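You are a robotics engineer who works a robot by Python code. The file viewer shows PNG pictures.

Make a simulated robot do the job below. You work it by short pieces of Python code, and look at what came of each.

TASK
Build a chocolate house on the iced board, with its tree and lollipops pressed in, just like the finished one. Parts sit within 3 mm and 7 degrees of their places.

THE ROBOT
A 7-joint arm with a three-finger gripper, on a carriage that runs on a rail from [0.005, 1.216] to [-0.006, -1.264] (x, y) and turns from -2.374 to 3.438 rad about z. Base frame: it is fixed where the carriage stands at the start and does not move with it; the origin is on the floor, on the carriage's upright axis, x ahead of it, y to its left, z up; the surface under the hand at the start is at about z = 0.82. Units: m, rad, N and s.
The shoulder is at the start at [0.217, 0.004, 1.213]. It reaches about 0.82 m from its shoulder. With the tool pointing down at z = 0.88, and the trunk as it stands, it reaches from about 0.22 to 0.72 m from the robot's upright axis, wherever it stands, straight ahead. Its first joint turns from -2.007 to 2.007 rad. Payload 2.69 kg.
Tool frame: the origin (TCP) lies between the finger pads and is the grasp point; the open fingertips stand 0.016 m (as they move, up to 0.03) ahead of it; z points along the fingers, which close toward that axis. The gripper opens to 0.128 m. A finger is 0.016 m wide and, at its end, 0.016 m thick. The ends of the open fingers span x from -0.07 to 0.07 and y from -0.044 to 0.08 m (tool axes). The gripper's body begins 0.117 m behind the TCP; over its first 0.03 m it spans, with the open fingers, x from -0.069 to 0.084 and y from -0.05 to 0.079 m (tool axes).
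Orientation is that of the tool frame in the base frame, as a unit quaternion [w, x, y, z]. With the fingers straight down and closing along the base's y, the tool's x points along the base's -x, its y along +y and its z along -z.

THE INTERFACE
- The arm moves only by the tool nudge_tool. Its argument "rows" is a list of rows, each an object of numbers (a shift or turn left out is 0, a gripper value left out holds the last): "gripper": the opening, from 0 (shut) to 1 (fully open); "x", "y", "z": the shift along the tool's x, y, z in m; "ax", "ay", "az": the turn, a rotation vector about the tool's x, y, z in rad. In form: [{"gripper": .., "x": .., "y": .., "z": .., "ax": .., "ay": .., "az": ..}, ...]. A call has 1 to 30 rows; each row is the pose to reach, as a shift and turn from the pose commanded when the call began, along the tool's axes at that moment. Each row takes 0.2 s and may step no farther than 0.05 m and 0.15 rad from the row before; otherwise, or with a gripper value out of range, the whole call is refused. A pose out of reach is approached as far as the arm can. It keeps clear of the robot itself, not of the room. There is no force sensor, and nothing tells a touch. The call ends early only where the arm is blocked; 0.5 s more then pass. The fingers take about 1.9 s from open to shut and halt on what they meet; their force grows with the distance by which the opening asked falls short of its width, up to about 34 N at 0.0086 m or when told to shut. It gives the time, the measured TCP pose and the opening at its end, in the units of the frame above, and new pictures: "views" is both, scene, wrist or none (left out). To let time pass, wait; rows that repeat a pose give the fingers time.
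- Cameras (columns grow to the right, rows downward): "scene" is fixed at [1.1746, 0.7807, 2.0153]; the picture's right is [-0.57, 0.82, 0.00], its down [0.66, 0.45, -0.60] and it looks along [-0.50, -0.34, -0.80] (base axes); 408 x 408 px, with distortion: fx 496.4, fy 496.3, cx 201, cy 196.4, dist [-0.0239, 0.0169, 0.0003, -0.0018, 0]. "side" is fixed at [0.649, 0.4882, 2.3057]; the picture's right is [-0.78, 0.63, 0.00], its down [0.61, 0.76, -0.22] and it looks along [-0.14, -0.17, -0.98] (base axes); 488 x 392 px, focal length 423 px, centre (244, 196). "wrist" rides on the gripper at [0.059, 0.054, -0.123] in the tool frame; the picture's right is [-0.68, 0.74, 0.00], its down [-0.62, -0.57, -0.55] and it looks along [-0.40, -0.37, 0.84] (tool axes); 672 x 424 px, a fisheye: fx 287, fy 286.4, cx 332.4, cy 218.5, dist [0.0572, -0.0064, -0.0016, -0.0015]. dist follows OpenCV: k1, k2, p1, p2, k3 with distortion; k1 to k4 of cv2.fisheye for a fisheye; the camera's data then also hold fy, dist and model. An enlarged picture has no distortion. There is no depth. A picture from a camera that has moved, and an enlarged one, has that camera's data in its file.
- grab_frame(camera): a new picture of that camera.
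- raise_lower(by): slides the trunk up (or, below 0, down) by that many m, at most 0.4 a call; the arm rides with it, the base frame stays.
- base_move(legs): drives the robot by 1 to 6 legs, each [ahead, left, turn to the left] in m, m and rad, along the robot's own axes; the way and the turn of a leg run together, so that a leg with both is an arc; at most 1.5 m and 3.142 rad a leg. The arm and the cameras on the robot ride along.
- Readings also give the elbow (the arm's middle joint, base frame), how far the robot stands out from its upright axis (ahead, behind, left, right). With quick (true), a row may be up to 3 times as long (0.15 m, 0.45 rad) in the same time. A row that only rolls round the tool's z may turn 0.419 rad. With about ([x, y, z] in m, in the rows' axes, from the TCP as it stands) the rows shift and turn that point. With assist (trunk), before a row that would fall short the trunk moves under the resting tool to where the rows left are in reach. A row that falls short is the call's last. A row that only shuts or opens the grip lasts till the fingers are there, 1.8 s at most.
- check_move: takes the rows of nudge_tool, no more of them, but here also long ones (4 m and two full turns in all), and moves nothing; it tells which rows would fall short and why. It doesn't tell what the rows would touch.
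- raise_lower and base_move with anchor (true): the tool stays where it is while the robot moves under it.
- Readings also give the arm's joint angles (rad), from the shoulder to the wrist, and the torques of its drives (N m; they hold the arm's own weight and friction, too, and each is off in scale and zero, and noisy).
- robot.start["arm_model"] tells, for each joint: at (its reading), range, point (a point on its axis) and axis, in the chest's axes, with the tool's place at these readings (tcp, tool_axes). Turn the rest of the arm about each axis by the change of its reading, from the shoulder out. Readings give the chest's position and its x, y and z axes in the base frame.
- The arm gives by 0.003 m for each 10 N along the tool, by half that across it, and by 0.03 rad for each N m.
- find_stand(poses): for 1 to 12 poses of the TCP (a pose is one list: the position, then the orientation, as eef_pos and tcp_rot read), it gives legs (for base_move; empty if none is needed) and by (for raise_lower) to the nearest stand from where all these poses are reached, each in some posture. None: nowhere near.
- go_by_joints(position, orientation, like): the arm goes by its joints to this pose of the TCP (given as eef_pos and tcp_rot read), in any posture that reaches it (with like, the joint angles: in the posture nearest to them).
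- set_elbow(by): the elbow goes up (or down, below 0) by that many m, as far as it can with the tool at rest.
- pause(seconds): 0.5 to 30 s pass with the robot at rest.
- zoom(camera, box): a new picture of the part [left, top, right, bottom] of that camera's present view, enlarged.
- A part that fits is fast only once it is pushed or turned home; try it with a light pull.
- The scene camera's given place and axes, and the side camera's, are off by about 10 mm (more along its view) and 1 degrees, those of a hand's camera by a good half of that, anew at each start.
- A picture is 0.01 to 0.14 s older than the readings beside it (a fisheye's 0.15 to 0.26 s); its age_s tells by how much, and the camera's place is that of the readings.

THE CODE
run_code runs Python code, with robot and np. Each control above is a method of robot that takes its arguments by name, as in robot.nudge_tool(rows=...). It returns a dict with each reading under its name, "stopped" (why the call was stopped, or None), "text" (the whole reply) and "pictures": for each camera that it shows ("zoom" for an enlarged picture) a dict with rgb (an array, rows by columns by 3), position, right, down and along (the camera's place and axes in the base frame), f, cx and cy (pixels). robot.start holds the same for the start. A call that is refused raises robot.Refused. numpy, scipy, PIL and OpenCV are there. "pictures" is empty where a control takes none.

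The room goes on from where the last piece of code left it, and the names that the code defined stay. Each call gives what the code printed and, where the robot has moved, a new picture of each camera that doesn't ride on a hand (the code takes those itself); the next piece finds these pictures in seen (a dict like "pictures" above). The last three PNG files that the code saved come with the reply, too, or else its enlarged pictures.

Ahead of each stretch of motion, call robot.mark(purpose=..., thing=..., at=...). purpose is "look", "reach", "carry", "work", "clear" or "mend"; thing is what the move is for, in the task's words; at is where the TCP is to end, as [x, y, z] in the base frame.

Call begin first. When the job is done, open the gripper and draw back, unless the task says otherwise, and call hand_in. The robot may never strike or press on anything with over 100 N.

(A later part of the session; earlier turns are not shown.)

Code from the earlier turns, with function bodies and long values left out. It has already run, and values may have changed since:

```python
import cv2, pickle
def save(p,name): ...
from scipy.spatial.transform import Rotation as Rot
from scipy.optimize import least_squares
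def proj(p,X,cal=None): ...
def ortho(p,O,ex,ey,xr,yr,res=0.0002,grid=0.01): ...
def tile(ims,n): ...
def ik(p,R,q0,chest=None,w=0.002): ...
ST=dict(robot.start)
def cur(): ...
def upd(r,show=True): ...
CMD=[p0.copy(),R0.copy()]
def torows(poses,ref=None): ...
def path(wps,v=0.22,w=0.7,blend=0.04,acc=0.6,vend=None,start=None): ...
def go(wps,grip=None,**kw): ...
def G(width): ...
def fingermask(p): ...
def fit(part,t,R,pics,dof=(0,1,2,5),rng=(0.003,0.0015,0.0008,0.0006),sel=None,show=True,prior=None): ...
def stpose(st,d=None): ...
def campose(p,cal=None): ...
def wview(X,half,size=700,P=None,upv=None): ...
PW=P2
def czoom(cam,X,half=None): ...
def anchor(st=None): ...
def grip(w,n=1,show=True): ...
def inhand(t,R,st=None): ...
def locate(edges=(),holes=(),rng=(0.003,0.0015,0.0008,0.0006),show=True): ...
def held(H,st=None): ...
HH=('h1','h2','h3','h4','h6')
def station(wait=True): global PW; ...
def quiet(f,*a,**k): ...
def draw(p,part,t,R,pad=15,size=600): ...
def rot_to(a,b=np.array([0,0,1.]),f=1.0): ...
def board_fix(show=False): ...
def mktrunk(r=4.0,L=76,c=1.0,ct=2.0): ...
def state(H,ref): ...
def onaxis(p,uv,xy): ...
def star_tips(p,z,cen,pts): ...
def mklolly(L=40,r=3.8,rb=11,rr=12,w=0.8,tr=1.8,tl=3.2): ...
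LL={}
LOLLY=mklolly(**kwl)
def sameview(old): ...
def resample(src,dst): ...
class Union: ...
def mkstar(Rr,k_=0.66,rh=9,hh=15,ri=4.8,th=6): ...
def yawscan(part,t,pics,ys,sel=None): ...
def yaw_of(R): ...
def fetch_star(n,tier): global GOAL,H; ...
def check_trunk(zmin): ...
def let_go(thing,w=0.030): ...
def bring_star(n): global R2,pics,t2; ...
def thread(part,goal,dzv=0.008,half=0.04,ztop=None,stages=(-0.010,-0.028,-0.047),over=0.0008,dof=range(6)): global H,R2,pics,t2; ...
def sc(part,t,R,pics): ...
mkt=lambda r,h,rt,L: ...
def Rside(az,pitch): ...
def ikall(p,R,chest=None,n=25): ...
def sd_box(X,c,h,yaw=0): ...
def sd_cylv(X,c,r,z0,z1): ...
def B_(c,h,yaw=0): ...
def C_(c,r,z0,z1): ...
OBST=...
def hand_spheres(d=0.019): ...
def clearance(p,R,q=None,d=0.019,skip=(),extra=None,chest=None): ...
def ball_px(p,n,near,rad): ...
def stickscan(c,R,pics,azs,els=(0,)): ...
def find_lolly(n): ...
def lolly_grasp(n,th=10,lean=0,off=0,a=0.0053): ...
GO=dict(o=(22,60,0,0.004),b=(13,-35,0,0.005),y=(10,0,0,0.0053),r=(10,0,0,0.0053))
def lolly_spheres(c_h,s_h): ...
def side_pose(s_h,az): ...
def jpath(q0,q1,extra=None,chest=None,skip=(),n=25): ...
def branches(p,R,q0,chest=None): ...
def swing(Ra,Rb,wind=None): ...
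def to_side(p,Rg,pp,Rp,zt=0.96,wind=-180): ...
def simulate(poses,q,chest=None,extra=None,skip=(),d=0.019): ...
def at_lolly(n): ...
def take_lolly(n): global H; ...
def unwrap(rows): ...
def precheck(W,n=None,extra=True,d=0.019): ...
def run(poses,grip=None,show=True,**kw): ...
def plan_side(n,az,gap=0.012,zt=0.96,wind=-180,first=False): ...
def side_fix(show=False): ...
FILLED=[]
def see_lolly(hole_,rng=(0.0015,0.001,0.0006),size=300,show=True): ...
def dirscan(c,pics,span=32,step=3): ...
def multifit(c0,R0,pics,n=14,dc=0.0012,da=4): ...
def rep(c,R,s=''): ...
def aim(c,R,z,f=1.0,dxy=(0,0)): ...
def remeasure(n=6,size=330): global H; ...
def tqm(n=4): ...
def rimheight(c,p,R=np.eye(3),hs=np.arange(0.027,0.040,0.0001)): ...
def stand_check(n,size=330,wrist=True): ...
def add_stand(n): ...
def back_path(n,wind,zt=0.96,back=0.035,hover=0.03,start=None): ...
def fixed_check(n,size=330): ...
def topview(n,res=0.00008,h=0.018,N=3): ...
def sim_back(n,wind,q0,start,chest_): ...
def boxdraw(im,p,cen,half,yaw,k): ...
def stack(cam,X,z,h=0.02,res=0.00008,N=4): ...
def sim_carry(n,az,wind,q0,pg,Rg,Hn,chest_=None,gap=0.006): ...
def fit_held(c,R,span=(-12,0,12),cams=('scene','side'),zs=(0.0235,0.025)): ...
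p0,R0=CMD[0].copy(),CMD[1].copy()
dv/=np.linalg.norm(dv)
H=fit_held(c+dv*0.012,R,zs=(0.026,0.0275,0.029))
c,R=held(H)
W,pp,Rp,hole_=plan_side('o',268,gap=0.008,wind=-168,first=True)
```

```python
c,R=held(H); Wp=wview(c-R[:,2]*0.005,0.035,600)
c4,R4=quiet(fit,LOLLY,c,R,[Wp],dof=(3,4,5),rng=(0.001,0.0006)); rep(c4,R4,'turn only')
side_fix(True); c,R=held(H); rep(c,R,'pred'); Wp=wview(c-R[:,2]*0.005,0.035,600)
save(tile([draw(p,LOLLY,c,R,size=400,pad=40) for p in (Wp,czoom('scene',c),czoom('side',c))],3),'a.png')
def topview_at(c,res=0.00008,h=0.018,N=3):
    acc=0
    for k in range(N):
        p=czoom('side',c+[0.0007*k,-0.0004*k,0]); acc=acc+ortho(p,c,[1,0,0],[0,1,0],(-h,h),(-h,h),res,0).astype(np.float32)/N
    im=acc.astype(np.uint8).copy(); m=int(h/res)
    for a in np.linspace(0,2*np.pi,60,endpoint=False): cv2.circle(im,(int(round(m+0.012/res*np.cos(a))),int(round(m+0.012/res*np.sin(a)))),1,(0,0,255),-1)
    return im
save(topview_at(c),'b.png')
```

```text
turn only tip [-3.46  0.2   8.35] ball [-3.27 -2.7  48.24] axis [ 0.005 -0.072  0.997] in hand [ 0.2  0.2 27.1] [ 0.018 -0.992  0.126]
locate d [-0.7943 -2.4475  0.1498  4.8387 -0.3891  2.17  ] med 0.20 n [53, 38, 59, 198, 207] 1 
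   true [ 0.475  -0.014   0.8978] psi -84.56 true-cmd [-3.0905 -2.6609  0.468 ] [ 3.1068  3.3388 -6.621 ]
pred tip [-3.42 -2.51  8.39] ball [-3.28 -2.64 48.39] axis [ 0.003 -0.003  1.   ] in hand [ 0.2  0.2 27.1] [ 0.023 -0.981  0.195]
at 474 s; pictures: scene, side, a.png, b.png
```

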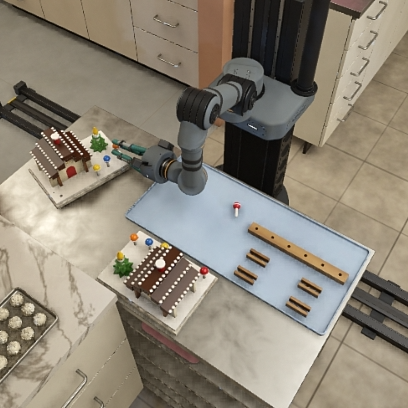

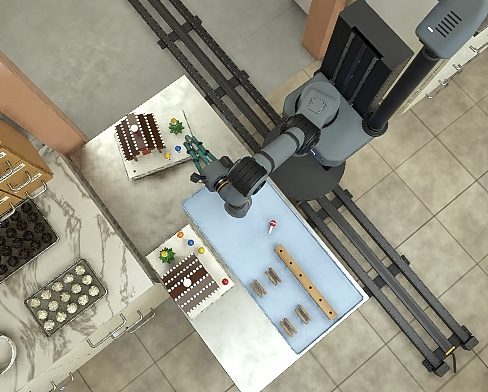

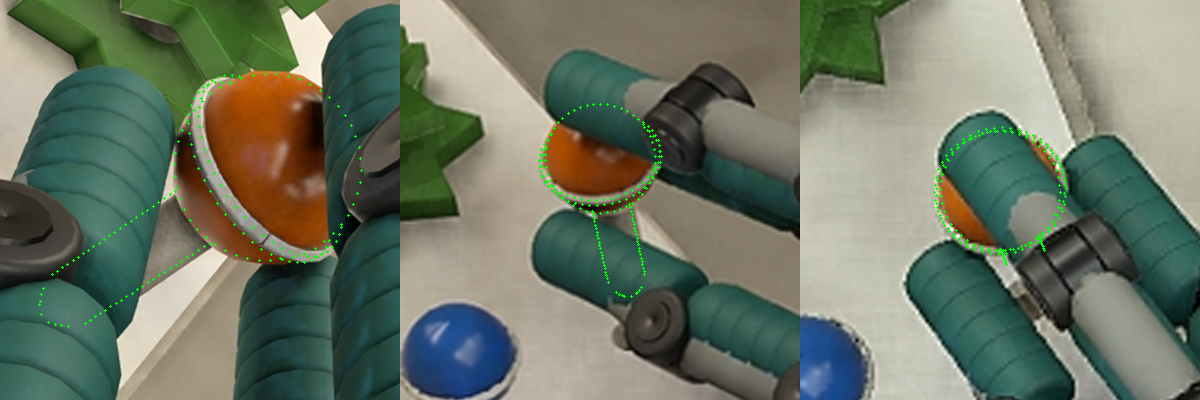

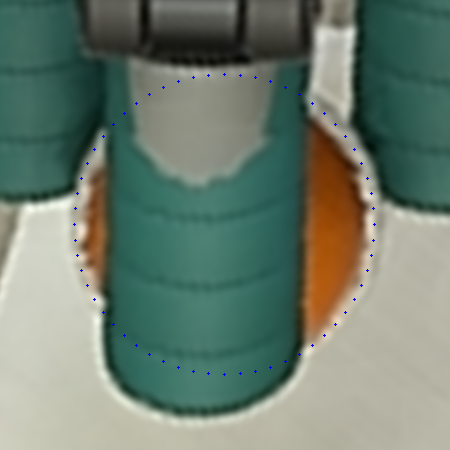

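```python
p0,R0=CMD[0].copy(),CMD[1].copy()
run([(p0+[0.0020,0.0016,-0.002],R0),(p0+[0.0033,0.0026,-0.0045],R0),(p0+[0.0033,0.0026,-0.0068],R0)],show=False)
side_fix(); c,R=held(H); rep(c,R,'pred'); print(ST['joint torques'],ST['eef_pos'],CMD[0]); tq_free=np.array(ST['joint torques'])
save(topview_at(c),'a.png')
```

```text
pred tip [-0.75 -0.34  2.2 ] ball [-0.55 -0.41 42.2 ] axis [ 0.005 -0.002  1.   ] in hand [ 0.2  0.2 27.1] [ 0.023 -0.981  0.195]
[0.13, 0.99, -15.08, -1.0, -0.14, 2.09, 0.1] [0.4792, -0.0101, 0.8912] [ 0.4814 -0.0087  0.8905]
at 475 s; pictures: scene, side, a.png
```

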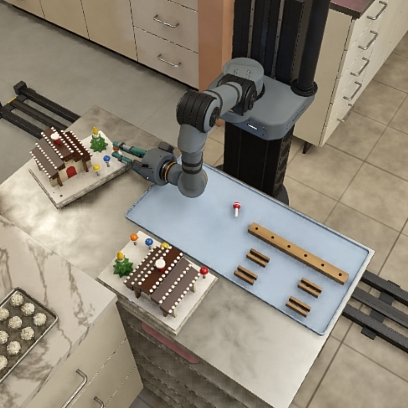

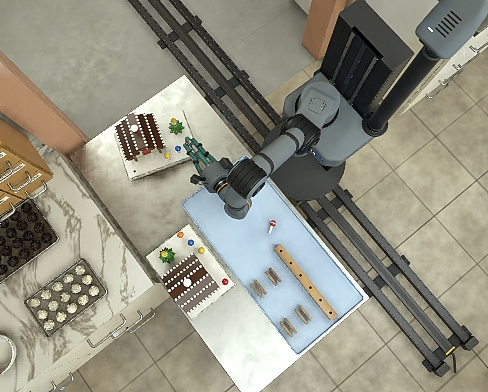

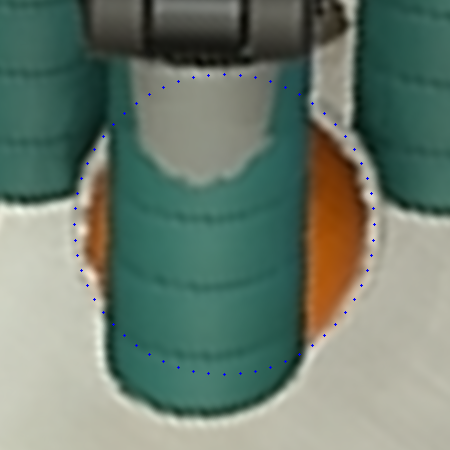

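```python
p0,R0=CMD[0].copy(),CMD[1].copy(); d=np.array([0.0004,0.0003,0])
robot.mark(purpose='work',thing='orange lollipop',at=[float(x) for x in p0+d-[0,0,0.0087]])
run([(p0+d-[0,0,z*1e-3],R0) for z in (2.5,5.5,8.6,11.3)],show=False)
side_fix(); c,R=held(H); rep(c,R,'pred'); print(np.round(np.array(ST['joint torques'])-tq_free,2),ST['eef_pos'],CMD[0],ST['opening'])
Wp=wview(c-R[:,2]*0.005,0.035,600)
save(np.hstack([topview_at(hole_+[0,0,0.0335]),draw(Wp,LOLLY,c,R,size=450,pad=40)]),'a.png')
```

```text
pred tip [ 0.52 -1.02 -7.  ] ball [ 0.47 -0.72 33.  ] axis [-0.001  0.007  1.   ] in hand [ 0.2  0.2 27.1] [ 0.023 -0.981  0.195]
[-0.31 -0.16  2.22  0.65  0.79 -2.03 -0.28] [0.4807, -0.0102, 0.883] [ 0.4818 -0.0084  0.8792] 0.0243
at 477 s; pictures: scene, side, a.png
```

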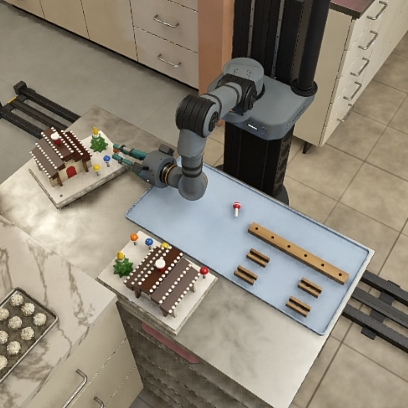

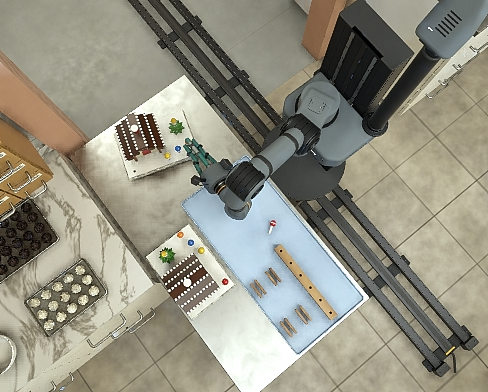

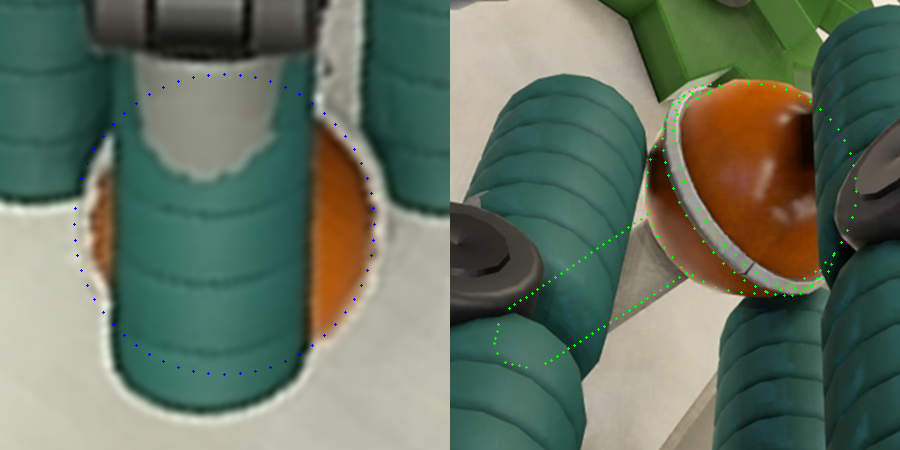

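```python
p0,R0=CMD[0].copy(),CMD[1].copy()
robot.mark(purpose='clear',thing='orange lollipop',at=[float(x) for x in p0+[0,0,0.003]-0.03*R0[:,2]])
run([(p0,R0,G(0.033)),(p0+[0,0,0.0027],R0,G(0.033))],show=False)
side_fix(); print('open',ST['opening'],ST['joint torques'],stpose(PW['st'])[0])
(c3,R3),pics=stand_check('o'); save(np.hstack([topview('o'),topview('b'),topview('y')]),'b.png')
```

```text
open 0.0321 [0.46, 0.93, -14.77, -0.96, -0.18, 2.09, 0.11] [ 0.478  -0.0109  0.8827]
o 122.8 ball [-0.22 -0.26 33.37] axis [-0.012 -0.031  0.999]
o 119.7 ball [-0.27 -0.2  33.48] axis [-0.009 -0.02   1.   ]
o 118.1 ball [-0.19 -0.28 33.3 ] axis [-0.013 -0.035  0.999]
at 478 s; pictures: scene, side, a.png, b.png
```

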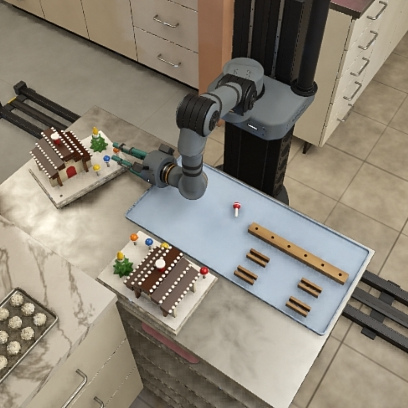

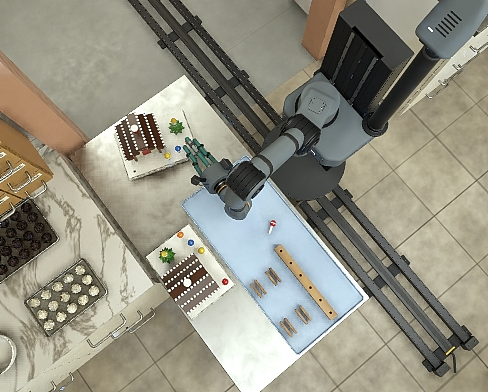

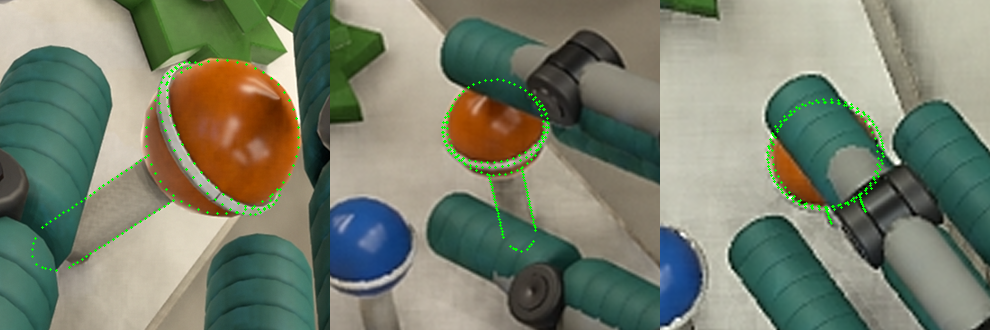

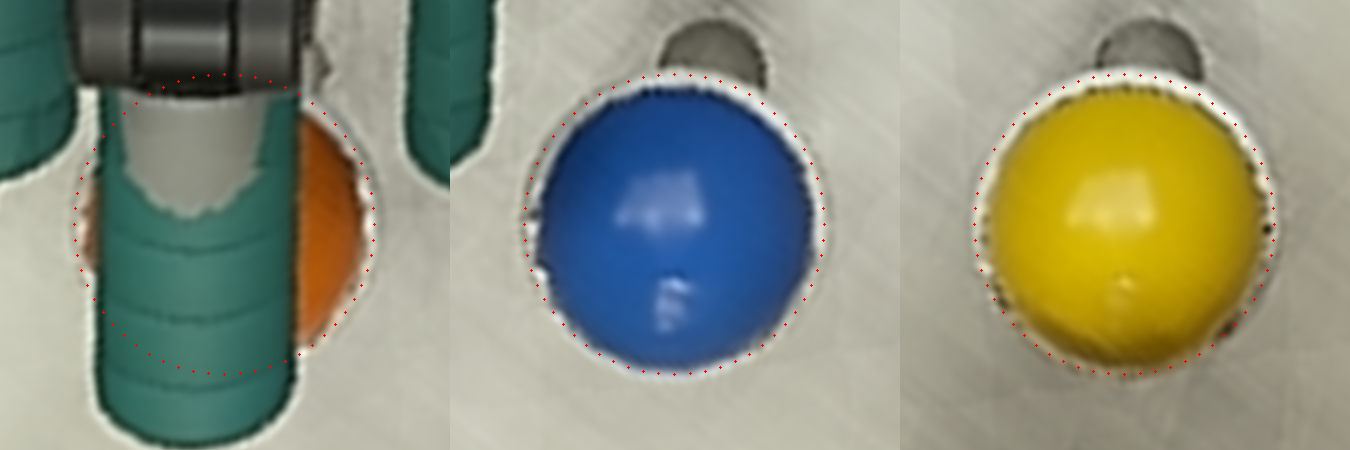

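```python
FILLED.append('bora'); add_stand('o'); anchor()
pp_=find_lolly('r'); print(GO['r'])
c,R=LL['r']; s=-R[:,2]
if abs(s[2])>0.02:
    s2=np.r_[s[:2],0]; s2/=np.linalg.norm(s2); print('el',s[2]); 
pg,Rg=lolly_grasp('r',*GO['r']); Hn=(Rg.T@(c-pg),Rg.T@R); print(Hn[0],-Hn[1][:,2],clearance(pg,Rg,d=0.022,skip=('Lr',)),clearance(pg,Rg,d=0.022,skip=('Lr','tray','table')))
qh=sim_back('r',68,np.array(ST['joint angles']),(CMD[0],CMD[1]),None)
for az in (280,286,292,298): sim_carry('r',az,-90,qh,pg,Rg,Hn)
save(tile([draw(p,LOLLY,c,R,size=300,pad=30) for p in pp_],2),'a.png')
```

```text
r [0.421  0.3727 0.8366] az 30.0 el -2.6
(10, 0, 0, 0.0053)
el -0.04478910927238752
[ 0.     -0.      0.0247] [ 0.     -0.976   0.2176] (1.7, 'tray') (43.6, 'rimW')
back r 66 {'err': np.float64(0.0), 'clear': (13.4, 'Lr'), 'lo': array([-0.74,  0.23, -0.23,  2.22, -1.65,  0.62, -2.52]), 'hi': array([-0.46,  0.37,  0.61,  2.45, -0.11,  1.58, -1.92]), 'step': 0.24, 'n': 16} [-0.74  0.37 -0.02  2.45 -0.11  0.62 -1.92]
  grasp q [-0.75  0.37  0.09  2.5  -0.05  0.45 -1.9 ] 0.0
  carry r 280 -78 {'err': np.float64(0.0), 'clear': (6.0, 'board'), 'lo': array([-0.69,  0.24, -0.13,  1.48, -2.03,  0.91, -2.67]), 'hi': array([-0.26,  0.33,  1.09,  2.32, -0.2 ,  1.56, -2.08]), 'step': 0.23, 'n': 18} [-0.26  0.24  1.09  1.48 -2.03  1.56 -2.62] final (-4.5, 'ml') (-4.5, 'ml')
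  grasp q [-0.75  0.37  0.09  2.5  -0.05  0.45 -1.9 ] 0.0
  carry r 286 -84 {'err': np.float64(0.0), 'clear': (6.0, 'board'), 'lo': array([-0.69,  0.23, -0.13,  1.67, -2.15,  0.92, -2.7 ]), 'hi': array([-0.27,  0.33,  1.02,  2.31, -0.2 ,  1.49, -2.09]), 'step': 0.24, 'n': 18} [-0.27  0.26  1.02  1.67 -2.15  1.49 -2.46] final (7.7, 'board') (11.4, 'roof1')
  grasp q [-0.75  0.37  0.09  2.5  -0.05  0.45 -1.9 ] 0.0
  carry r 292 -90 {'err': np.float64(0.0), 'clear': (6.0, 'board'), 'lo': array([-0.68,  0.22, -0.13,  1.84, -2.3 ,  0.91, -2.73]), 'hi': array([-0.26,  0.32,  0.97,  2.31, -0.2 ,  1.46, -2.11]), 'step': 0.25, 'n': 18} [-0.26  0.27  0.97  1.84 -2.3   1.46 -2.32] final (7.7, 'board') (11.5, 'roof1')
  grasp q [-0.75  0.37  0.09  2.5  -0.05  0.45 -1.9 ] 0.0
  carry r 298 -96 {'err': np.float64(0.0), 'clear': (6.0, 'board'), 'lo': array([-0.69,  0.21, -0.14,  1.99, -2.47,  0.8 , -2.77]), 'hi': array([-0.23,  0.32,  0.93,  2.32, -0.2 ,  1.47, -2.09]), 'step': 0.25, 'n': 19} [-0.23  0.28  0.93  1.99 -2.47  1.47 -2.2 ] final (7.7, 'board') (10.4, 'walls')
at 478 s; pictures: a.png
```

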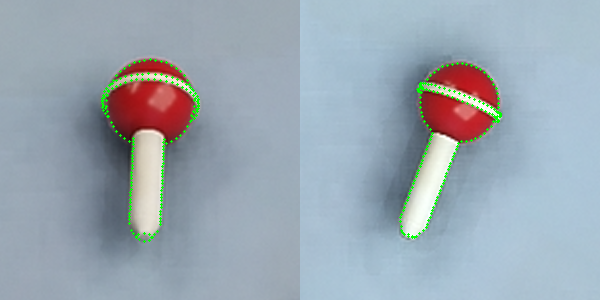

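```python
s=np.array([np.cos(np.radians(30)),np.sin(np.radians(30)),0.009]); s/=np.linalg.norm(s)
LL['r']=(c,rot_to(-R[:,2],s)@R); c,R=LL['r']; print(-R[:,2])
pg,Rg=lolly_grasp('r',*GO['r']); Hn=(Rg.T@(c-pg),Rg.T@R)
for az in (290,294): 
    q_,(pe,Rp)=sim_carry('r',az,-90,qh,pg,Rg,Hn); print(clearance(pe,Rp,q_,d=0.0235,skip=('board','roof1','walls','gables')))
W,tw=back_path('r',68); p0,R0=CMD[0].copy(),CMD[1].copy()
rows=[(p0-0.005*R0[:,2],R0)]+path(W,blend=0.012)
print([(np.round((a-p0)*1e3,1),clearance(a,b,d=0.0235)) for a,b in rows[:5]])
tx=robot.check_move(rows=unwrap(torows(rows)))['text']; print(tx)
if tx.startswith('every row'):
    robot.mark(purpose='clear',thing='orange lollipop',at=[float(x) for x in W[1][0]])
    run(rows[:4],show=False)
    robot.mark(purpose='reach',thing='red lollipop',at=[float(x) for x in pg])
    run(rows[4:],grip=G(0.0285),show=False)
    print(ST['joint angles'],ST['opening'],ST['stopped'],ST['joint torques'])
    pics=at_lolly('r')
```

```text
[0.866 0.5   0.009]
  grasp q [-0.75  0.37  0.09  2.5  -0.05  0.45 -1.9 ] 0.0
  carry r 290 -88 {'err': np.float64(0.0), 'clear': (6.0, 'board'), 'lo': array([-0.69,  0.22, -0.13,  1.77, -2.3 ,  0.91, -2.71]), 'hi': array([-0.27,  0.33,  1.03,  2.32, -0.2 ,  1.55, -2.08]), 'step': 0.24, 'n': 19} [-0.27  0.27  1.03  1.77 -2.3   1.55 -2.35] final (5.9, 'board') (12.4, 'roof1')
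(20.0, 'ml')
  grasp q [-0.75  0.37  0.09  2.5  -0.05  0.45 -1.9 ] 0.0
  carry r 294 -92 {'err': np.float64(0.0), 'clear': (6.0, 'board'), 'lo': array([-0.69,  0.22, -0.13,  1.87, -2.41,  0.87, -2.73]), 'hi': array([-0.26,  0.32,  1.01,  2.32, -0.2 ,  1.55, -2.09]), 'step': 0.25, 'n': 19} [-0.26  0.28  1.01  1.87 -2.41  1.55 -2.27] final (5.9, 'board') (11.3, 'walls')
(27.2, 'roof2')
[(array([0.2, 4.9, 1. ]), (4.0, 'Po')), (array([ 0.5, 11.3,  2.2]), (6.9, 'Po')), (array([ 1.5, 36.8, 17.5]), (28.0, 'Po')), (array([ 0.6, 49.9, 49.1]), (50.3, 'Po')), (array([-3.6, 70.3, 55.4]), (71.6, 'Po'))]
every row is in reach
[-0.782, 0.408, -0.005, 2.436, -0.11, 0.628, -1.934] 0.0284 None [-0.19, 0.89, -8.1, -4.41, -0.14, -0.58, 0.05]
locate d [-0.326   0.0462 -0.8485  3.1041  0.2284  0.5616] med 0.15 n [129] 2 
   true [0.4133 0.37   0.89  ] psi -150.01 true-cmd [ 0.5109  2.0506 -0.507 ] [1.2286 1.2326 0.1524]
at 483 s; pictures: scene, side, a.png
```

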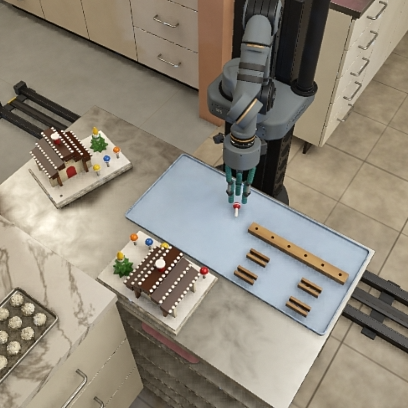

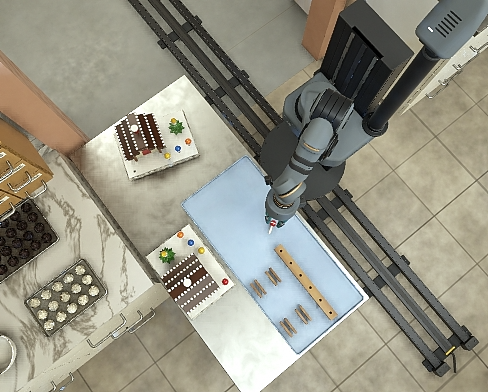

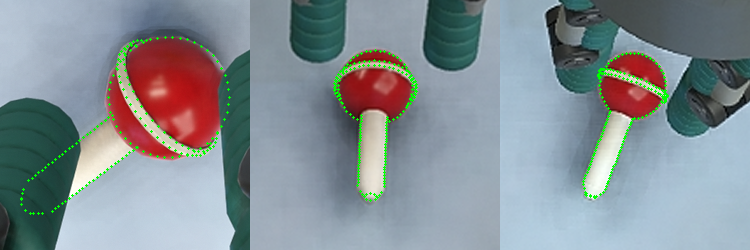

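```python
c,R=LL['r']; pg,Rg=lolly_grasp('r',*GO['r']); tq_free=np.array(ST['joint torques'])
anchor(); go([(pg-0.018*Rg[:,2],Rg),(pg-0.0007*Rg[:,2],Rg)],v=0.05,blend=0.004,show=False)
station(); quiet(locate,[],HH); Wa=wview(c-R[:,2]*0.005,0.03,500); p_,R_=locate([(LOLLY,c,R,Wa)],HH); e=Rg.T@(pg-p_); print('left to go (tool axes)',e*1e3,np.round(np.array(ST['joint torques'])-tq_free,2))
save(tile([draw(p,LOLLY,c,R,size=330,pad=45) for p in (Wa,czoom('scene',c),czoom('side',c))],3),'a.png')
if np.linalg.norm(e[:2])<0.0018 and -0.0015<e[2]<0.0015:
    grip(0.013); H=fit_held(c,R); print(ST['opening'],(stpose(PW['st'])[0]-CMD[0])*1e3)
```

```text
locate d [-0.9545  0.4562  0.2489  0.8744 -0.1061 -0.4424] med 0.14 n [130] 1 
   true [0.4178 0.3698 0.8621] psi -150.02 true-cmd [ 0.6219 -0.7046  0.443 ] [-1.4681 -0.14   -0.5799]
left to go (tool axes) [-0.9211  0.2604  1.1039] [ 0.02  0.09 -0.98  0.61  0.02 -0.03  0.06]
t=487.2 p [0.419  0.3696 0.8614] psi -150.12 z [ 0.1525  0.0844 -0.9847] open 0.0241 stop None 
   q [-0.777, 0.405, 0.093, 2.482, -0.047, 0.461, -1.913] tq [0.15, 0.91, -8.37, -4.45, -0.12, -0.42, 0.1]
148.0 [0.4217 0.3715 0.8366] [ 0.4526  0.3596 25.7197] [ 0.0325 -0.9895  0.1411]
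144.7 [0.4217 0.3715 0.8366] [ 0.443   0.3571 25.7289] [ 0.0326 -0.9889  0.1447]
50.3 [0.4217 0.3708 0.8373] [ 1.0408  0.6013 24.9853] [-0.2069 -0.9626  0.1748]
0.0241 [ 0.7544 -0.6106  0.4177]
at 488 s; pictures: scene, side, a.png
```

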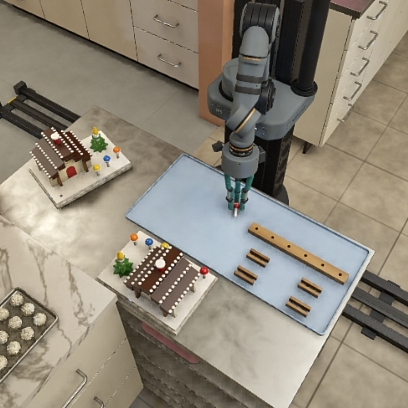

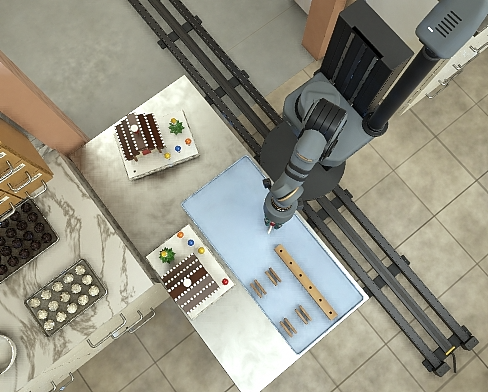

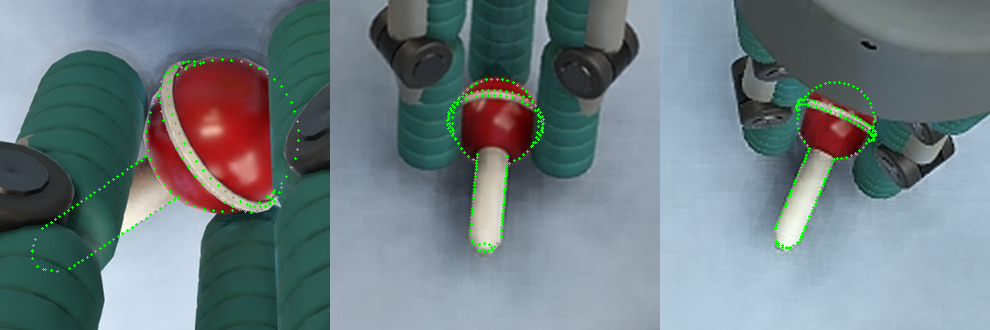

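```python
anchor(); OBST.pop('Lr',None)
W,pp,Rp,hole_=plan_side('r',292,gap=0.008,wind=-90,first=True)
pe=pp-[0,0,0.008+0.0095]; print('final',clearance(pe,Rp,d=0.0235),clearance(pe,Rp,d=0.0235,skip=('board',)),clearance(pe,Rp,d=0.0235,skip=('board','roof1','walls','gables','roof2')))
P_=path(W,blend=0.02); print([clearance(a,b,extra=lolly_spheres(H[0],-H[1][:,2]),skip=('board','tray','table')) for a,b in P_[-8:]])
if precheck(W,'r'):
    robot.mark(purpose='carry',thing='red lollipop',at=[float(x) for x in pp-[0,0,0.0145]])
    go(W,blend=0.02,v=0.2,w=0.6,show=False); print(ST['stopped'],ST['joint angles'],ST['opening'])
    c3,R3,pics=remeasure(10)
    print('true-cmd',(stpose(PW['st'])[0]-CMD[0])*1e3)
    c,R=held(H); save(topview_at(c),'b.png')
```

```text
final (5.4, 'board') (12.0, 'walls') (21.6, 'rimS')
[(89.8, 'rimS'), (79.3, 'Py'), (70.2, 'Py'), (54.9, 'roof2'), (35.3, 'roof2'), (16.7, 'roof2'), (8.4, 'roof1'), (10.2, 'roof1')]
{'err': np.float64(0.0), 'clear': (8.0, 'board'), 'lo': array([-0.71,  0.26, -0.13,  1.82, -2.38,  0.9 , -2.74]), 'hi': array([-0.29,  0.36,  1.04,  2.31, -0.2 ,  1.58, -2.12]), 'step': 0.25, 'n': 19}
every row is in reach
None [-0.316, 0.318, 1.04, 1.799, -2.375, 1.574, -2.354] 0.0238
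pred tip [-0.43  0.53  8.63] ball [-0.27  1.22 48.63] axis [0.004 0.017 1.   ] in hand [ 0.5  0.4 25.7] [ 0.032 -0.989  0.141]
59.1 tip [ 0.92 -0.19  8.07] ball [ 0.19 -0.26 48.06] axis [-0.018 -0.002  1.   ] in hand [ 0.4 -0.  27.3] [ 0.06  -0.989  0.132]
58.9 tip [ 1.16 -2.09  8.61] ball [-0.87 -0.33 48.52] axis [-0.051  0.044  0.998] in hand [-0.7  0.4 26.9] [ 0.073 -0.98   0.185]
open 0.0238 tq [0.18, 0.77, -19.32, -3.6, -0.69, 1.8, 0.06]
true-cmd [-0.1384  1.3189  0.26  ]
at 493 s; pictures: scene, side, a.png, b.png
```

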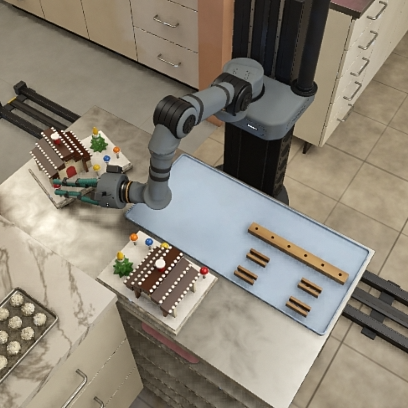

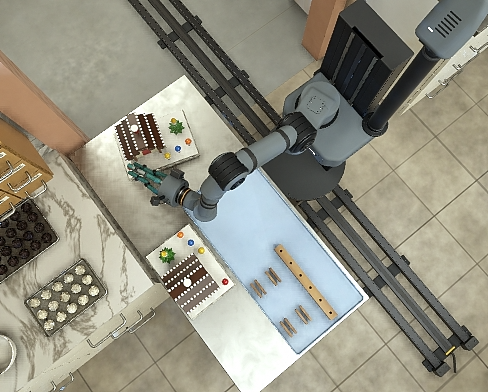

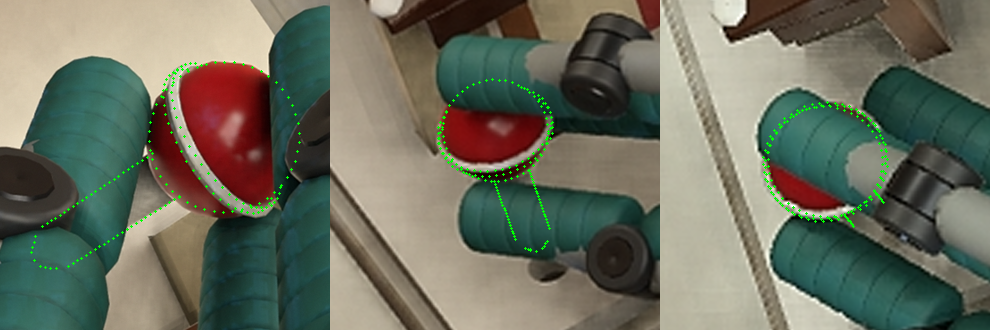

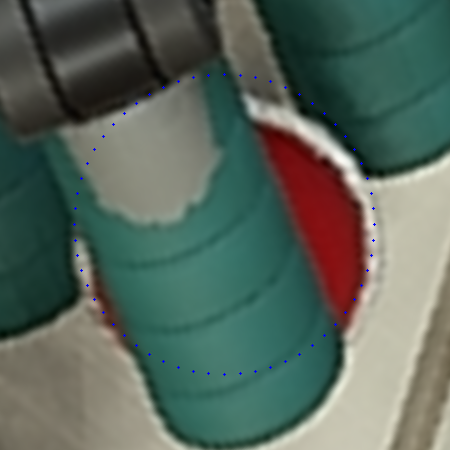

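```python
side_fix(True); c,R=held(H); rep(c,R,'pred')
Wz=wview(c-R[:,2]*0.012,0.03,900); Sz=czoom('scene',c-R[:,2]*0.02)
im=Wz['rgb'].copy()
save(np.hstack([im,cv2.resize(Sz['rgb'][114:294,114:294],(900,900),interpolation=cv2.INTER_CUBIC)]),'a.png')
```

```text
locate d [ -0.0304   0.4373  -0.3647 -15.7214   1.7954   0.0747] med 0.15 n [6, 13, 20, 32, 64] 0 
   true [ 0.6809 -0.0546  0.8959] psi -49.96 true-cmd [-0.1655  1.4072  0.4077] [-16.2      3.7256  -4.8921]
pred tip [-0.44  0.66  8.76] ball [-0.29  1.31 48.75] axis [0.004 0.016 1.   ] in hand [ 0.5  0.4 25.7] [ 0.032 -0.989  0.141]
at 494 s; pictures: scene, side, a.png
```

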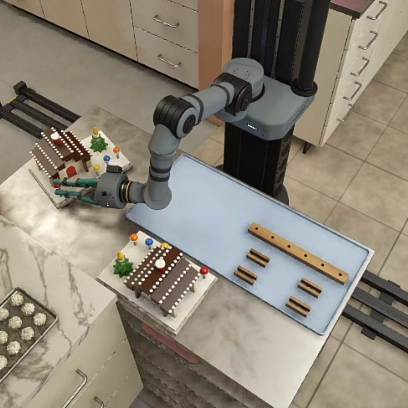

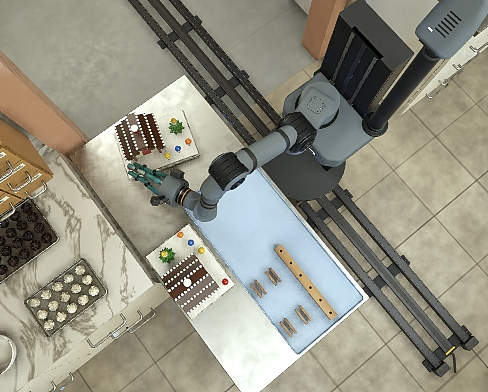

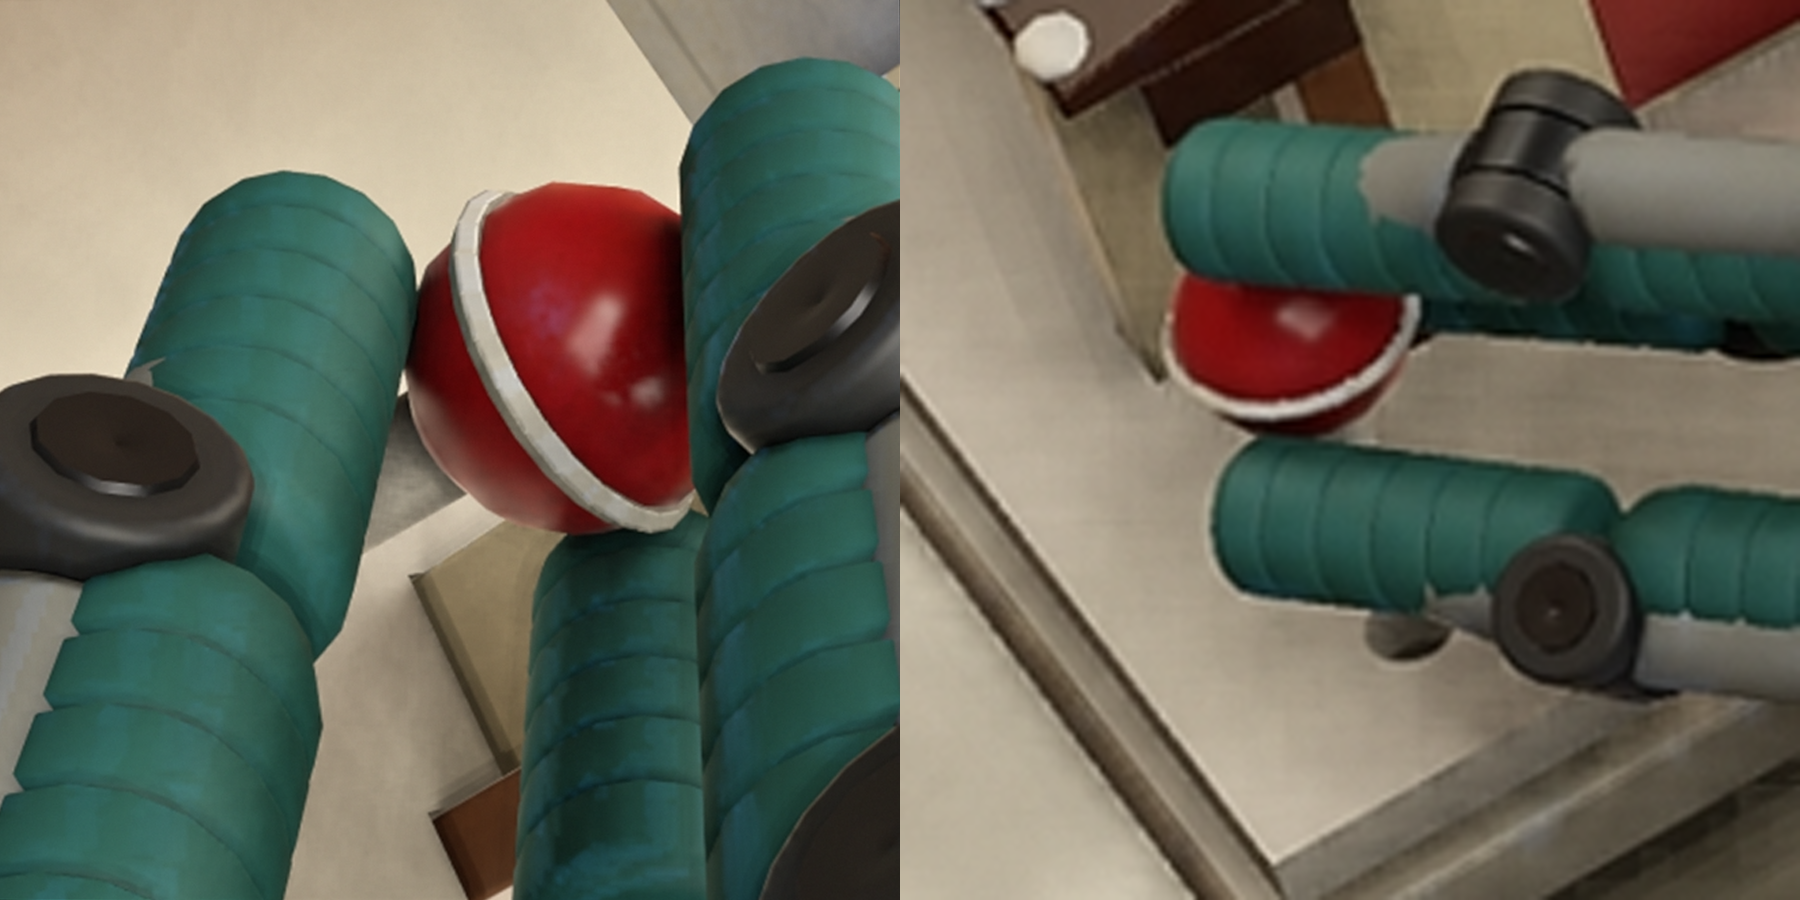

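```python
def whiteness(p):
    f=p['rgb'].astype(np.float32); return cv2.GaussianBlur((f.min(2)+1)/(f.max(2)+1),(0,0),0.7)
def bandpts(p,c,R,rb=0.0113,lim=72,srch=0.0028):
    d=campose(p)[1]-c; ax=R[:,2]; u=d-(d@ax)*ax; u/=np.linalg.norm(u); v=np.cross(ax,u); w=whiteness(p); fm=fingermask(p); out=[]
    mpp=np.linalg.norm(d)/p['f']
    for a in np.radians(np.arange(-lim,lim+1,4)):
        X=c+rb*(np.cos(a)*u+np.sin(a)*v); U=proj(p,X); T=proj(p,c+rb*(np.cos(a+.01)*u+np.sin(a+.01)*v))-U; T/=np.linalg.norm(T); N=np.array([-T[1],T[0]])
        o=np.arange(-srch/mpp,srch/mpp,0.25); G_=(U+o[:,None]*N).astype(np.float32); pf=cv2.remap(w,G_[None,:,0],G_[None,:,1],cv2.INTER_LINEAR)[0]
        if fm[G_[:,1].round().astype(int).clip(0,fm.shape[0]-1),G_[:,0].round().astype(int).clip(0,fm.shape[1]-1)][len(o)//4:-len(o)//4].any(): continue
        j=int(np.argmax(pf*np.exp(-0.5*(o*mpp/0.003)**2))); 
        if pf[j]<0.6: continue
        th=0.55; l=j; r=j
        while l>0 and pf[l]>th: l-=1
        while r<len(o)-1 and pf[r]>th: r+=1
        if l==0 or r==len(o)-1 or not 0.0009<(o[r]-o[l])*mpp<0.0027: continue
        out.append(U+N*(o[l]+o[r])/2)
    return np.array(out),mpp
def bandfit(p,c,R,rb=0.0113,free_c=False):
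    for it in range(3):
        M,mpp=bandpts(p,c,R,rb)
        def pose(x): return c+(np.array([campose(p)[0][:,0],campose(p)[0][:,1]]).T@x[3:5] if free_c else 0),Rot.from_rotvec(x[:3]).as_matrix()@R
        def res(x):
            c_,R_=pose(x); d=campose(p)[1]-c_; ax=R_[:,2]; u=d-(d@ax)*ax; u/=np.linalg.norm(u); v=np.cross(ax,u); a=np.radians(np.linspace(-110,110,441))
            C=proj(p,c_+rb*(np.outer(np.cos(a),u)+np.outer(np.sin(a),v))); j=np.linalg.norm(M[:,None]-C[None],axis=2).argmin(1).clip(1,439); T=C[j+1]-C[j-1]; T/=np.linalg.norm(T,axis=1)[:,None]
            return np.r_[((M-C[j])[:,0]*-T[:,1]+(M-C[j])[:,1]*T[:,0])*mpp*1e3,x[:3]*0.2,x[3:]*100]
        s=least_squares(res,np.zeros(5),loss='cauchy',f_scale=0.1,x_scale=[1,1,1,.01,.01],diff_step=None); c,R=pose(s.x)
    return c,R,len(M),np.median(abs(s.fun[:-5])),M
def ballfit(p,c,r=0.0109):
    """ball centre across the view, from the red outline"""
    f=p['rgb'].astype(np.float32); red=cv2.GaussianBlur((f[...,0]-np.maximum(f[...,1],f[...,2]))/(f[...,0]+10),(0,0),0.8); fm=fingermask(p)
    Rc,t=campose(p); d=c-t; D=np.linalg.norm(d); d/=D; u=np.cross(d,Rc[:,1]); u/=np.linalg.norm(u); v=np.cross(d,u); P=[]
    for a in np.radians(np.arange(0,360,4)):
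        e=np.cos(a)*u+np.sin(a)*v; rr=np.arange(0.0085,0.0135,0.00004); G_=proj(p,c+rr[:,None]*e).astype(np.float32); pf=cv2.remap(red,G_[None,:,0],G_[None,:,1],cv2.INTER_LINEAR)[0]
        if pf[0]<0.3 or pf[-1]>0.3: continue
        j=int(np.argmin(np.gradient(pf)))
        if fm[int(G_[j,1]),int(G_[j,0])]: continue
        P.append([rr[j]*np.cos(a),rr[j]*np.sin(a)])
    P=np.array(P); s=least_squares(lambda x:(np.hypot(*(P-x[:2]).T)-r)*1e3,[0,0],loss='cauchy',f_scale=0.1,x_scale=0.001)
    return c+s.x[0]*u+s.x[1]*v,len(P),np.median(abs(s.fun)),d
# calibration: red on the tray, just before the grip
c0,R0=LL['r']; cb,n_,e_,d_=ballfit(Wa,c0); A=bandfit(Wa,cb,R0); print('tray: ball',(cb-c0)*1e3,n_,e_,'axis',A[1][:,2],R0[:,2],A[2:4], 'in hand',Wa['st'] if False else '')
Rt0=p_,R_
print('  in hand: band',R_.T@-A[1][:,2],'known',R_.T@-R0[:,2], 'ball',R_.T@(cb-p_)*1e3)
pn,Rn=stpose(PW['st']); cb2,n_,e_,d_=ballfit(Wz,c); print('now ball',inhand(cb2,R)[0]*1e3,n_,e_,'ray in hand',Rn.T@d_)
B=bandfit(Wz,cb2,R); print('  in hand: band',Rn.T@-B[1][:,2],B[2:4])
ims=[]
for p,F in ((Wa,A),(Wz,B)):
    im=p['rgb'].copy()
    for m in F[4]: cv2.circle(im,(int(m[0]),int(m[1])),2,(0,0,255),-1)
    ims.append(cv2.resize(im,(500,500)))
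save(np.hstack(ims),'a.png')
```

```text
tray: ball [0.3689 0.0826 0.1797] 49 0.550003664439077 axis [-0.8736 -0.4858 -0.0291] [-0.866 -0.5   -0.009] (23, np.float64(0.020122439883489256)) in hand 
  in hand: band [ 0.0156 -0.9894  0.1443] known [-0.0006 -0.9864  0.1642] ball [-0.8448 -0.1415 25.6883]
now ball [ 0.8888 -0.2244 25.6462] 41 0.37685834452548184 ray in hand [-0.3311 -0.3572  0.8734]
  in hand: band [ 0.1373 -0.9883  0.0672] (30, np.float64(0.040985433718446304))
at 494 s; pictures: a.png
```

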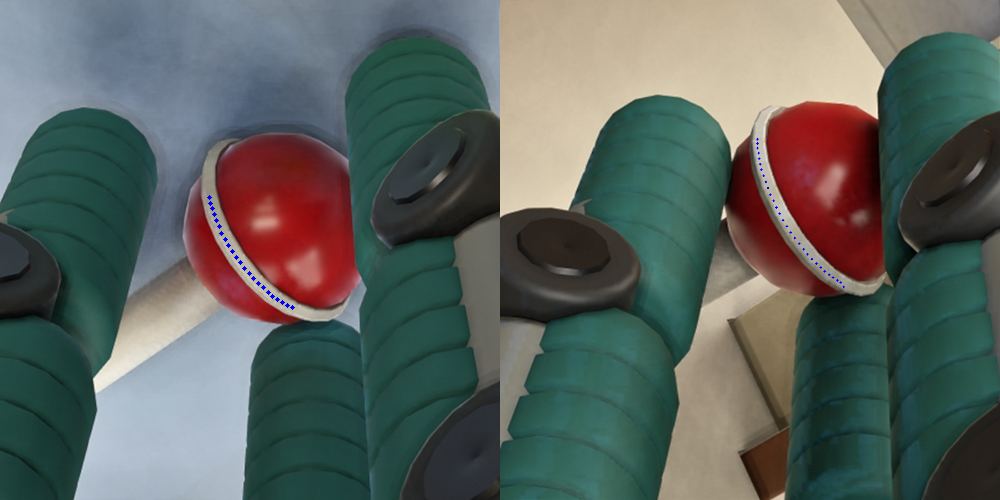

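```python
def ballfit(p,c,r=None):
    f=p['rgb'].astype(np.float32); mx=f.max(2); sat=cv2.GaussianBlur((mx-f.min(2))/(mx+10),(0,0),0.8); fm=fingermask(p)
    Rc,t=campose(p); d=c-t; D=np.linalg.norm(d); d/=D; u=np.cross(d,Rc[:,1]); u/=np.linalg.norm(u); v=np.cross(d,u); P=[]; UV=[]
    for a in np.radians(np.arange(0,360,3)):
        e=np.cos(a)*u+np.sin(a)*v; rr=np.arange(0.0095,0.0135,0.00004); G_=proj(p,c+rr[:,None]*e).astype(np.float32); pf=cv2.remap(sat,G_[None,:,0],G_[None,:,1],cv2.INTER_LINEAR)[0]
        if pf[0]<0.42 or pf[-1]>0.35: continue
        j=int(np.argmin(np.gradient(pf)))
        if fm[int(G_[j,1]),int(G_[j,0])]: continue
        P.append([rr[j]*np.cos(a),rr[j]*np.sin(a)]); UV.append(G_[j])
    P=np.array(P); s=least_squares(lambda x:np.r_[(np.hypot(*(P-x[:2]).T)-(x[2] if r is None else r))*1e3,(x[2]-0.0113)*100],[0,0,0.0113],loss='cauchy',f_scale=0.08,x_scale=0.001)
    return c+s.x[0]*u+s.x[1]*v,len(P),np.median(abs(s.fun)),s.x[2],np.array(UV)
ims=[]
for nm,p,c_,R_0,(pq,Rq) in (('tray',Wa,c0,R0,Rt0),('now',Wz,c,R,(pn,Rn))):
    for rr in (None,0.0114):
        cb,n_,e_,r_,UV=ballfit(p,c_,rr); print(nm,'ball',np.round(Rq.T@(cb-pq)*1e3,2),n_,round(e_,3),round(r_*1e3,2))
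        for rb in (0.0116,0.012):
            F=bandfit(p,cb,R_0,rb); print('    rb',rb,'stick in hand',np.round(Rq.T@-F[1][:,2],3),F[2],round(F[3],3))
        F=bandfit(p,cb,R_0,0.0118,True); print('    free c: stick',np.round(Rq.T@-F[1][:,2],3),np.round(Rq.T@(F[0]-pq)*1e3,2),round(F[3],3))
    im=p['rgb'].copy()
    for m in np.vstack([F[4],UV]): cv2.circle(im,(int(m[0]),int(m[1])),2,(0,255,255),-1)
    ims.append(cv2.resize(im,(500,500)))
save(np.hstack(ims),'a.png')
print('reading',cur()[0],Rot.from_matrix(cur()[1]@CMD[1].T).as_rotvec()*1e3,'cmd',CMD[0])
```

```text
tray ball [-1.14  0.24 25.73] 68 0.079 11.21
    rb 0.0116 stick in hand [-0.009 -0.986  0.164] 22 0.015
    rb 0.012 stick in hand [-0.    -0.99   0.142] 22 0.048
    free c: stick [-0.004 -0.982  0.188] [-1.    0.53 25.91] 0.01
tray ball [-1.42  0.35 25.67] 68 0.127 11.3
    rb 0.0116 stick in hand [-0.031 -0.985  0.171] 22 0.008
    rb 0.012 stick in hand [-0.02  -0.989  0.148] 21 0.033
    free c: stick [-0.01  -0.982  0.189] [-1.09  0.55 25.88] 0.007
now ball [ 0.55  0.35 25.75] 53 0.075 11.25
    rb 0.0116 stick in hand [ 0.104 -0.988  0.112] 27 0.015
    rb 0.012 stick in hand [ 0.116 -0.989  0.095] 26 0.039
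    free c: stick [ 0.106 -0.986  0.13 ] [ 0.62  0.6  25.9 ] 0.015
now ball [ 0.34  0.47 25.72] 53 0.115 11.3
    rb 0.0116 stick in hand [ 0.087 -0.989  0.123] 27 0.024
    rb 0.012 stick in hand [ 0.099 -0.99   0.105] 26 0.028
    free c: stick [ 0.108 -0.985  0.132] [ 0.67  0.62 25.92] 0.01
reading [ 0.6817 -0.0553  0.8958] [-1.0291 -0.9869 -5.428 ] cmd [ 0.6811 -0.056   0.8955]
at 494 s; pictures: a.png
```

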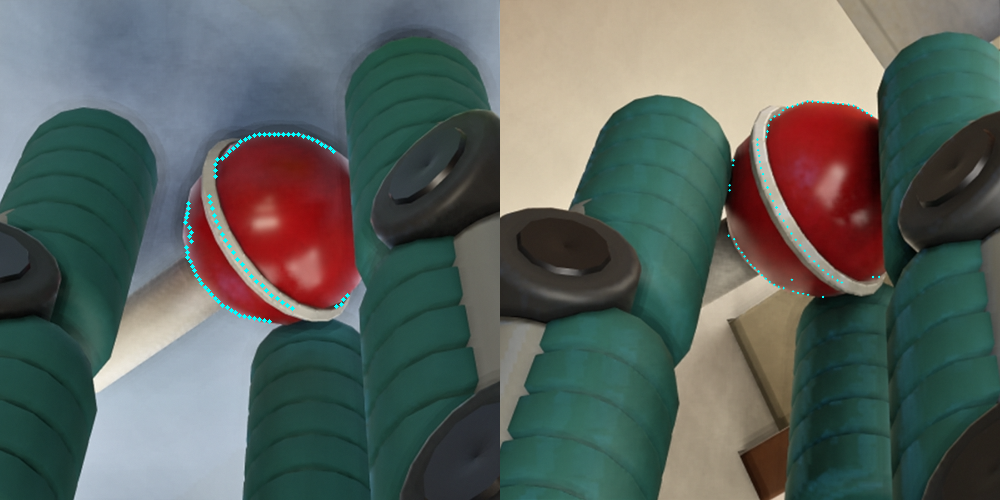

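```python
s_h=np.array([0.108,-0.988,0.111]); s_h/=np.linalg.norm(s_h)
H=(np.array([0.0005,0.00035,0.02575]),rot_to(-H[1][:,2],s_h)@H[1]); print(-H[1][:,2])
Rr_=cur()[1]; cball=hole_+np.array([0.0,-0.00035,0.0481]); axis=-(Rr_@s_h); print('axis now',axis)
dR=rot_to(axis); p0,R0=CMD[0].copy(),CMD[1].copy(); cc=p0+R0@H[0]      # ball as commanded
R1=dR@R0; d=hole_+[0,0,0.0420]-cball; p1=cc+d-R1@H[0]
pe=p1-[0,0,0.0115]; ex=lolly_spheres(H[0],s_h)
q_,_=ik(pe,R1,np.array(ST['joint angles']),None,w=0.001)
print(clearance(pe,R1,q_,d=0.0235),clearance(pe,R1,q_,d=0.0235,skip=('board',)),clearance(pe,R1,q_,d=0.0235,skip=('board','walls','roof1','gables','roof2')),clearance(pe,R1,q_,d=0.0235,skip=('board','walls','roof1','gables','roof2','rimS')))
print(p1-p0,np.degrees(Rot.from_matrix(dR).as_rotvec()))
if clearance(pe,R1,q_,d=0.0235)[0]>2:
    Rm=Rot.from_rotvec(Rot.from_matrix(dR).as_rotvec()*0.6).as_matrix()@R0
    run([(cc+d*0.3-Rm@H[0],Rm),(cc+d*0.7-R1@H[0],R1),(p1,R1)],show=False)
    station(); tq_free=np.array(ST['joint torques']); print(ST['opening'],tq_free,cur()[0]-CMD[0],Rot.from_matrix(cur()[1]@CMD[1].T).as_rotvec()*1e3)
    c,R=held(H); Wz=wview(c-R[:,2]*0.012,0.03,900); pn,Rn=stpose(PW['st'])
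    cb,n_,e_,r_,UV=ballfit(Wz,c); F=bandfit(Wz,cb,R,0.0116); print('in hand',np.round(Rn.T@(cb-pn)*1e3,2),np.round(Rn.T@-F[1][:,2],3),'axis',np.round(cur()[1]@Rn.T@F[1][:,2],3))
    ct=hole_+[0,0,0.042]; pp_=[czoom('scene',ct-[0,0,0.015]),czoom('side',ct)]
    save(np.hstack([topview_at(ct),draw(pp_[0],LOLLY,ct,np.eye(3),size=450,pad=30)]),'a.png')
```

```text
[ 0.108  -0.9879  0.111 ]
axis now [-0.0601 -0.0547  0.9967]
(6.5, 'board') (11.7, 'walls') (16.0, 'rimE') (16.0, 'rimE')
[ 0.0002  0.0005 -0.0068] [-3.1362  3.4472  0.    ]
0.0238 [  0.08   0.8  -19.5   -3.46  -0.73   1.8    0.07] [-0.0001 -0.0001  0.0001] [-0.0605  1.6215  2.1793]
in hand [ 0.63  0.3  25.78] [ 0.111 -0.988  0.106] axis [ 0.002 -0.007  1.   ]
at 495 s; pictures: scene, side, a.png
```

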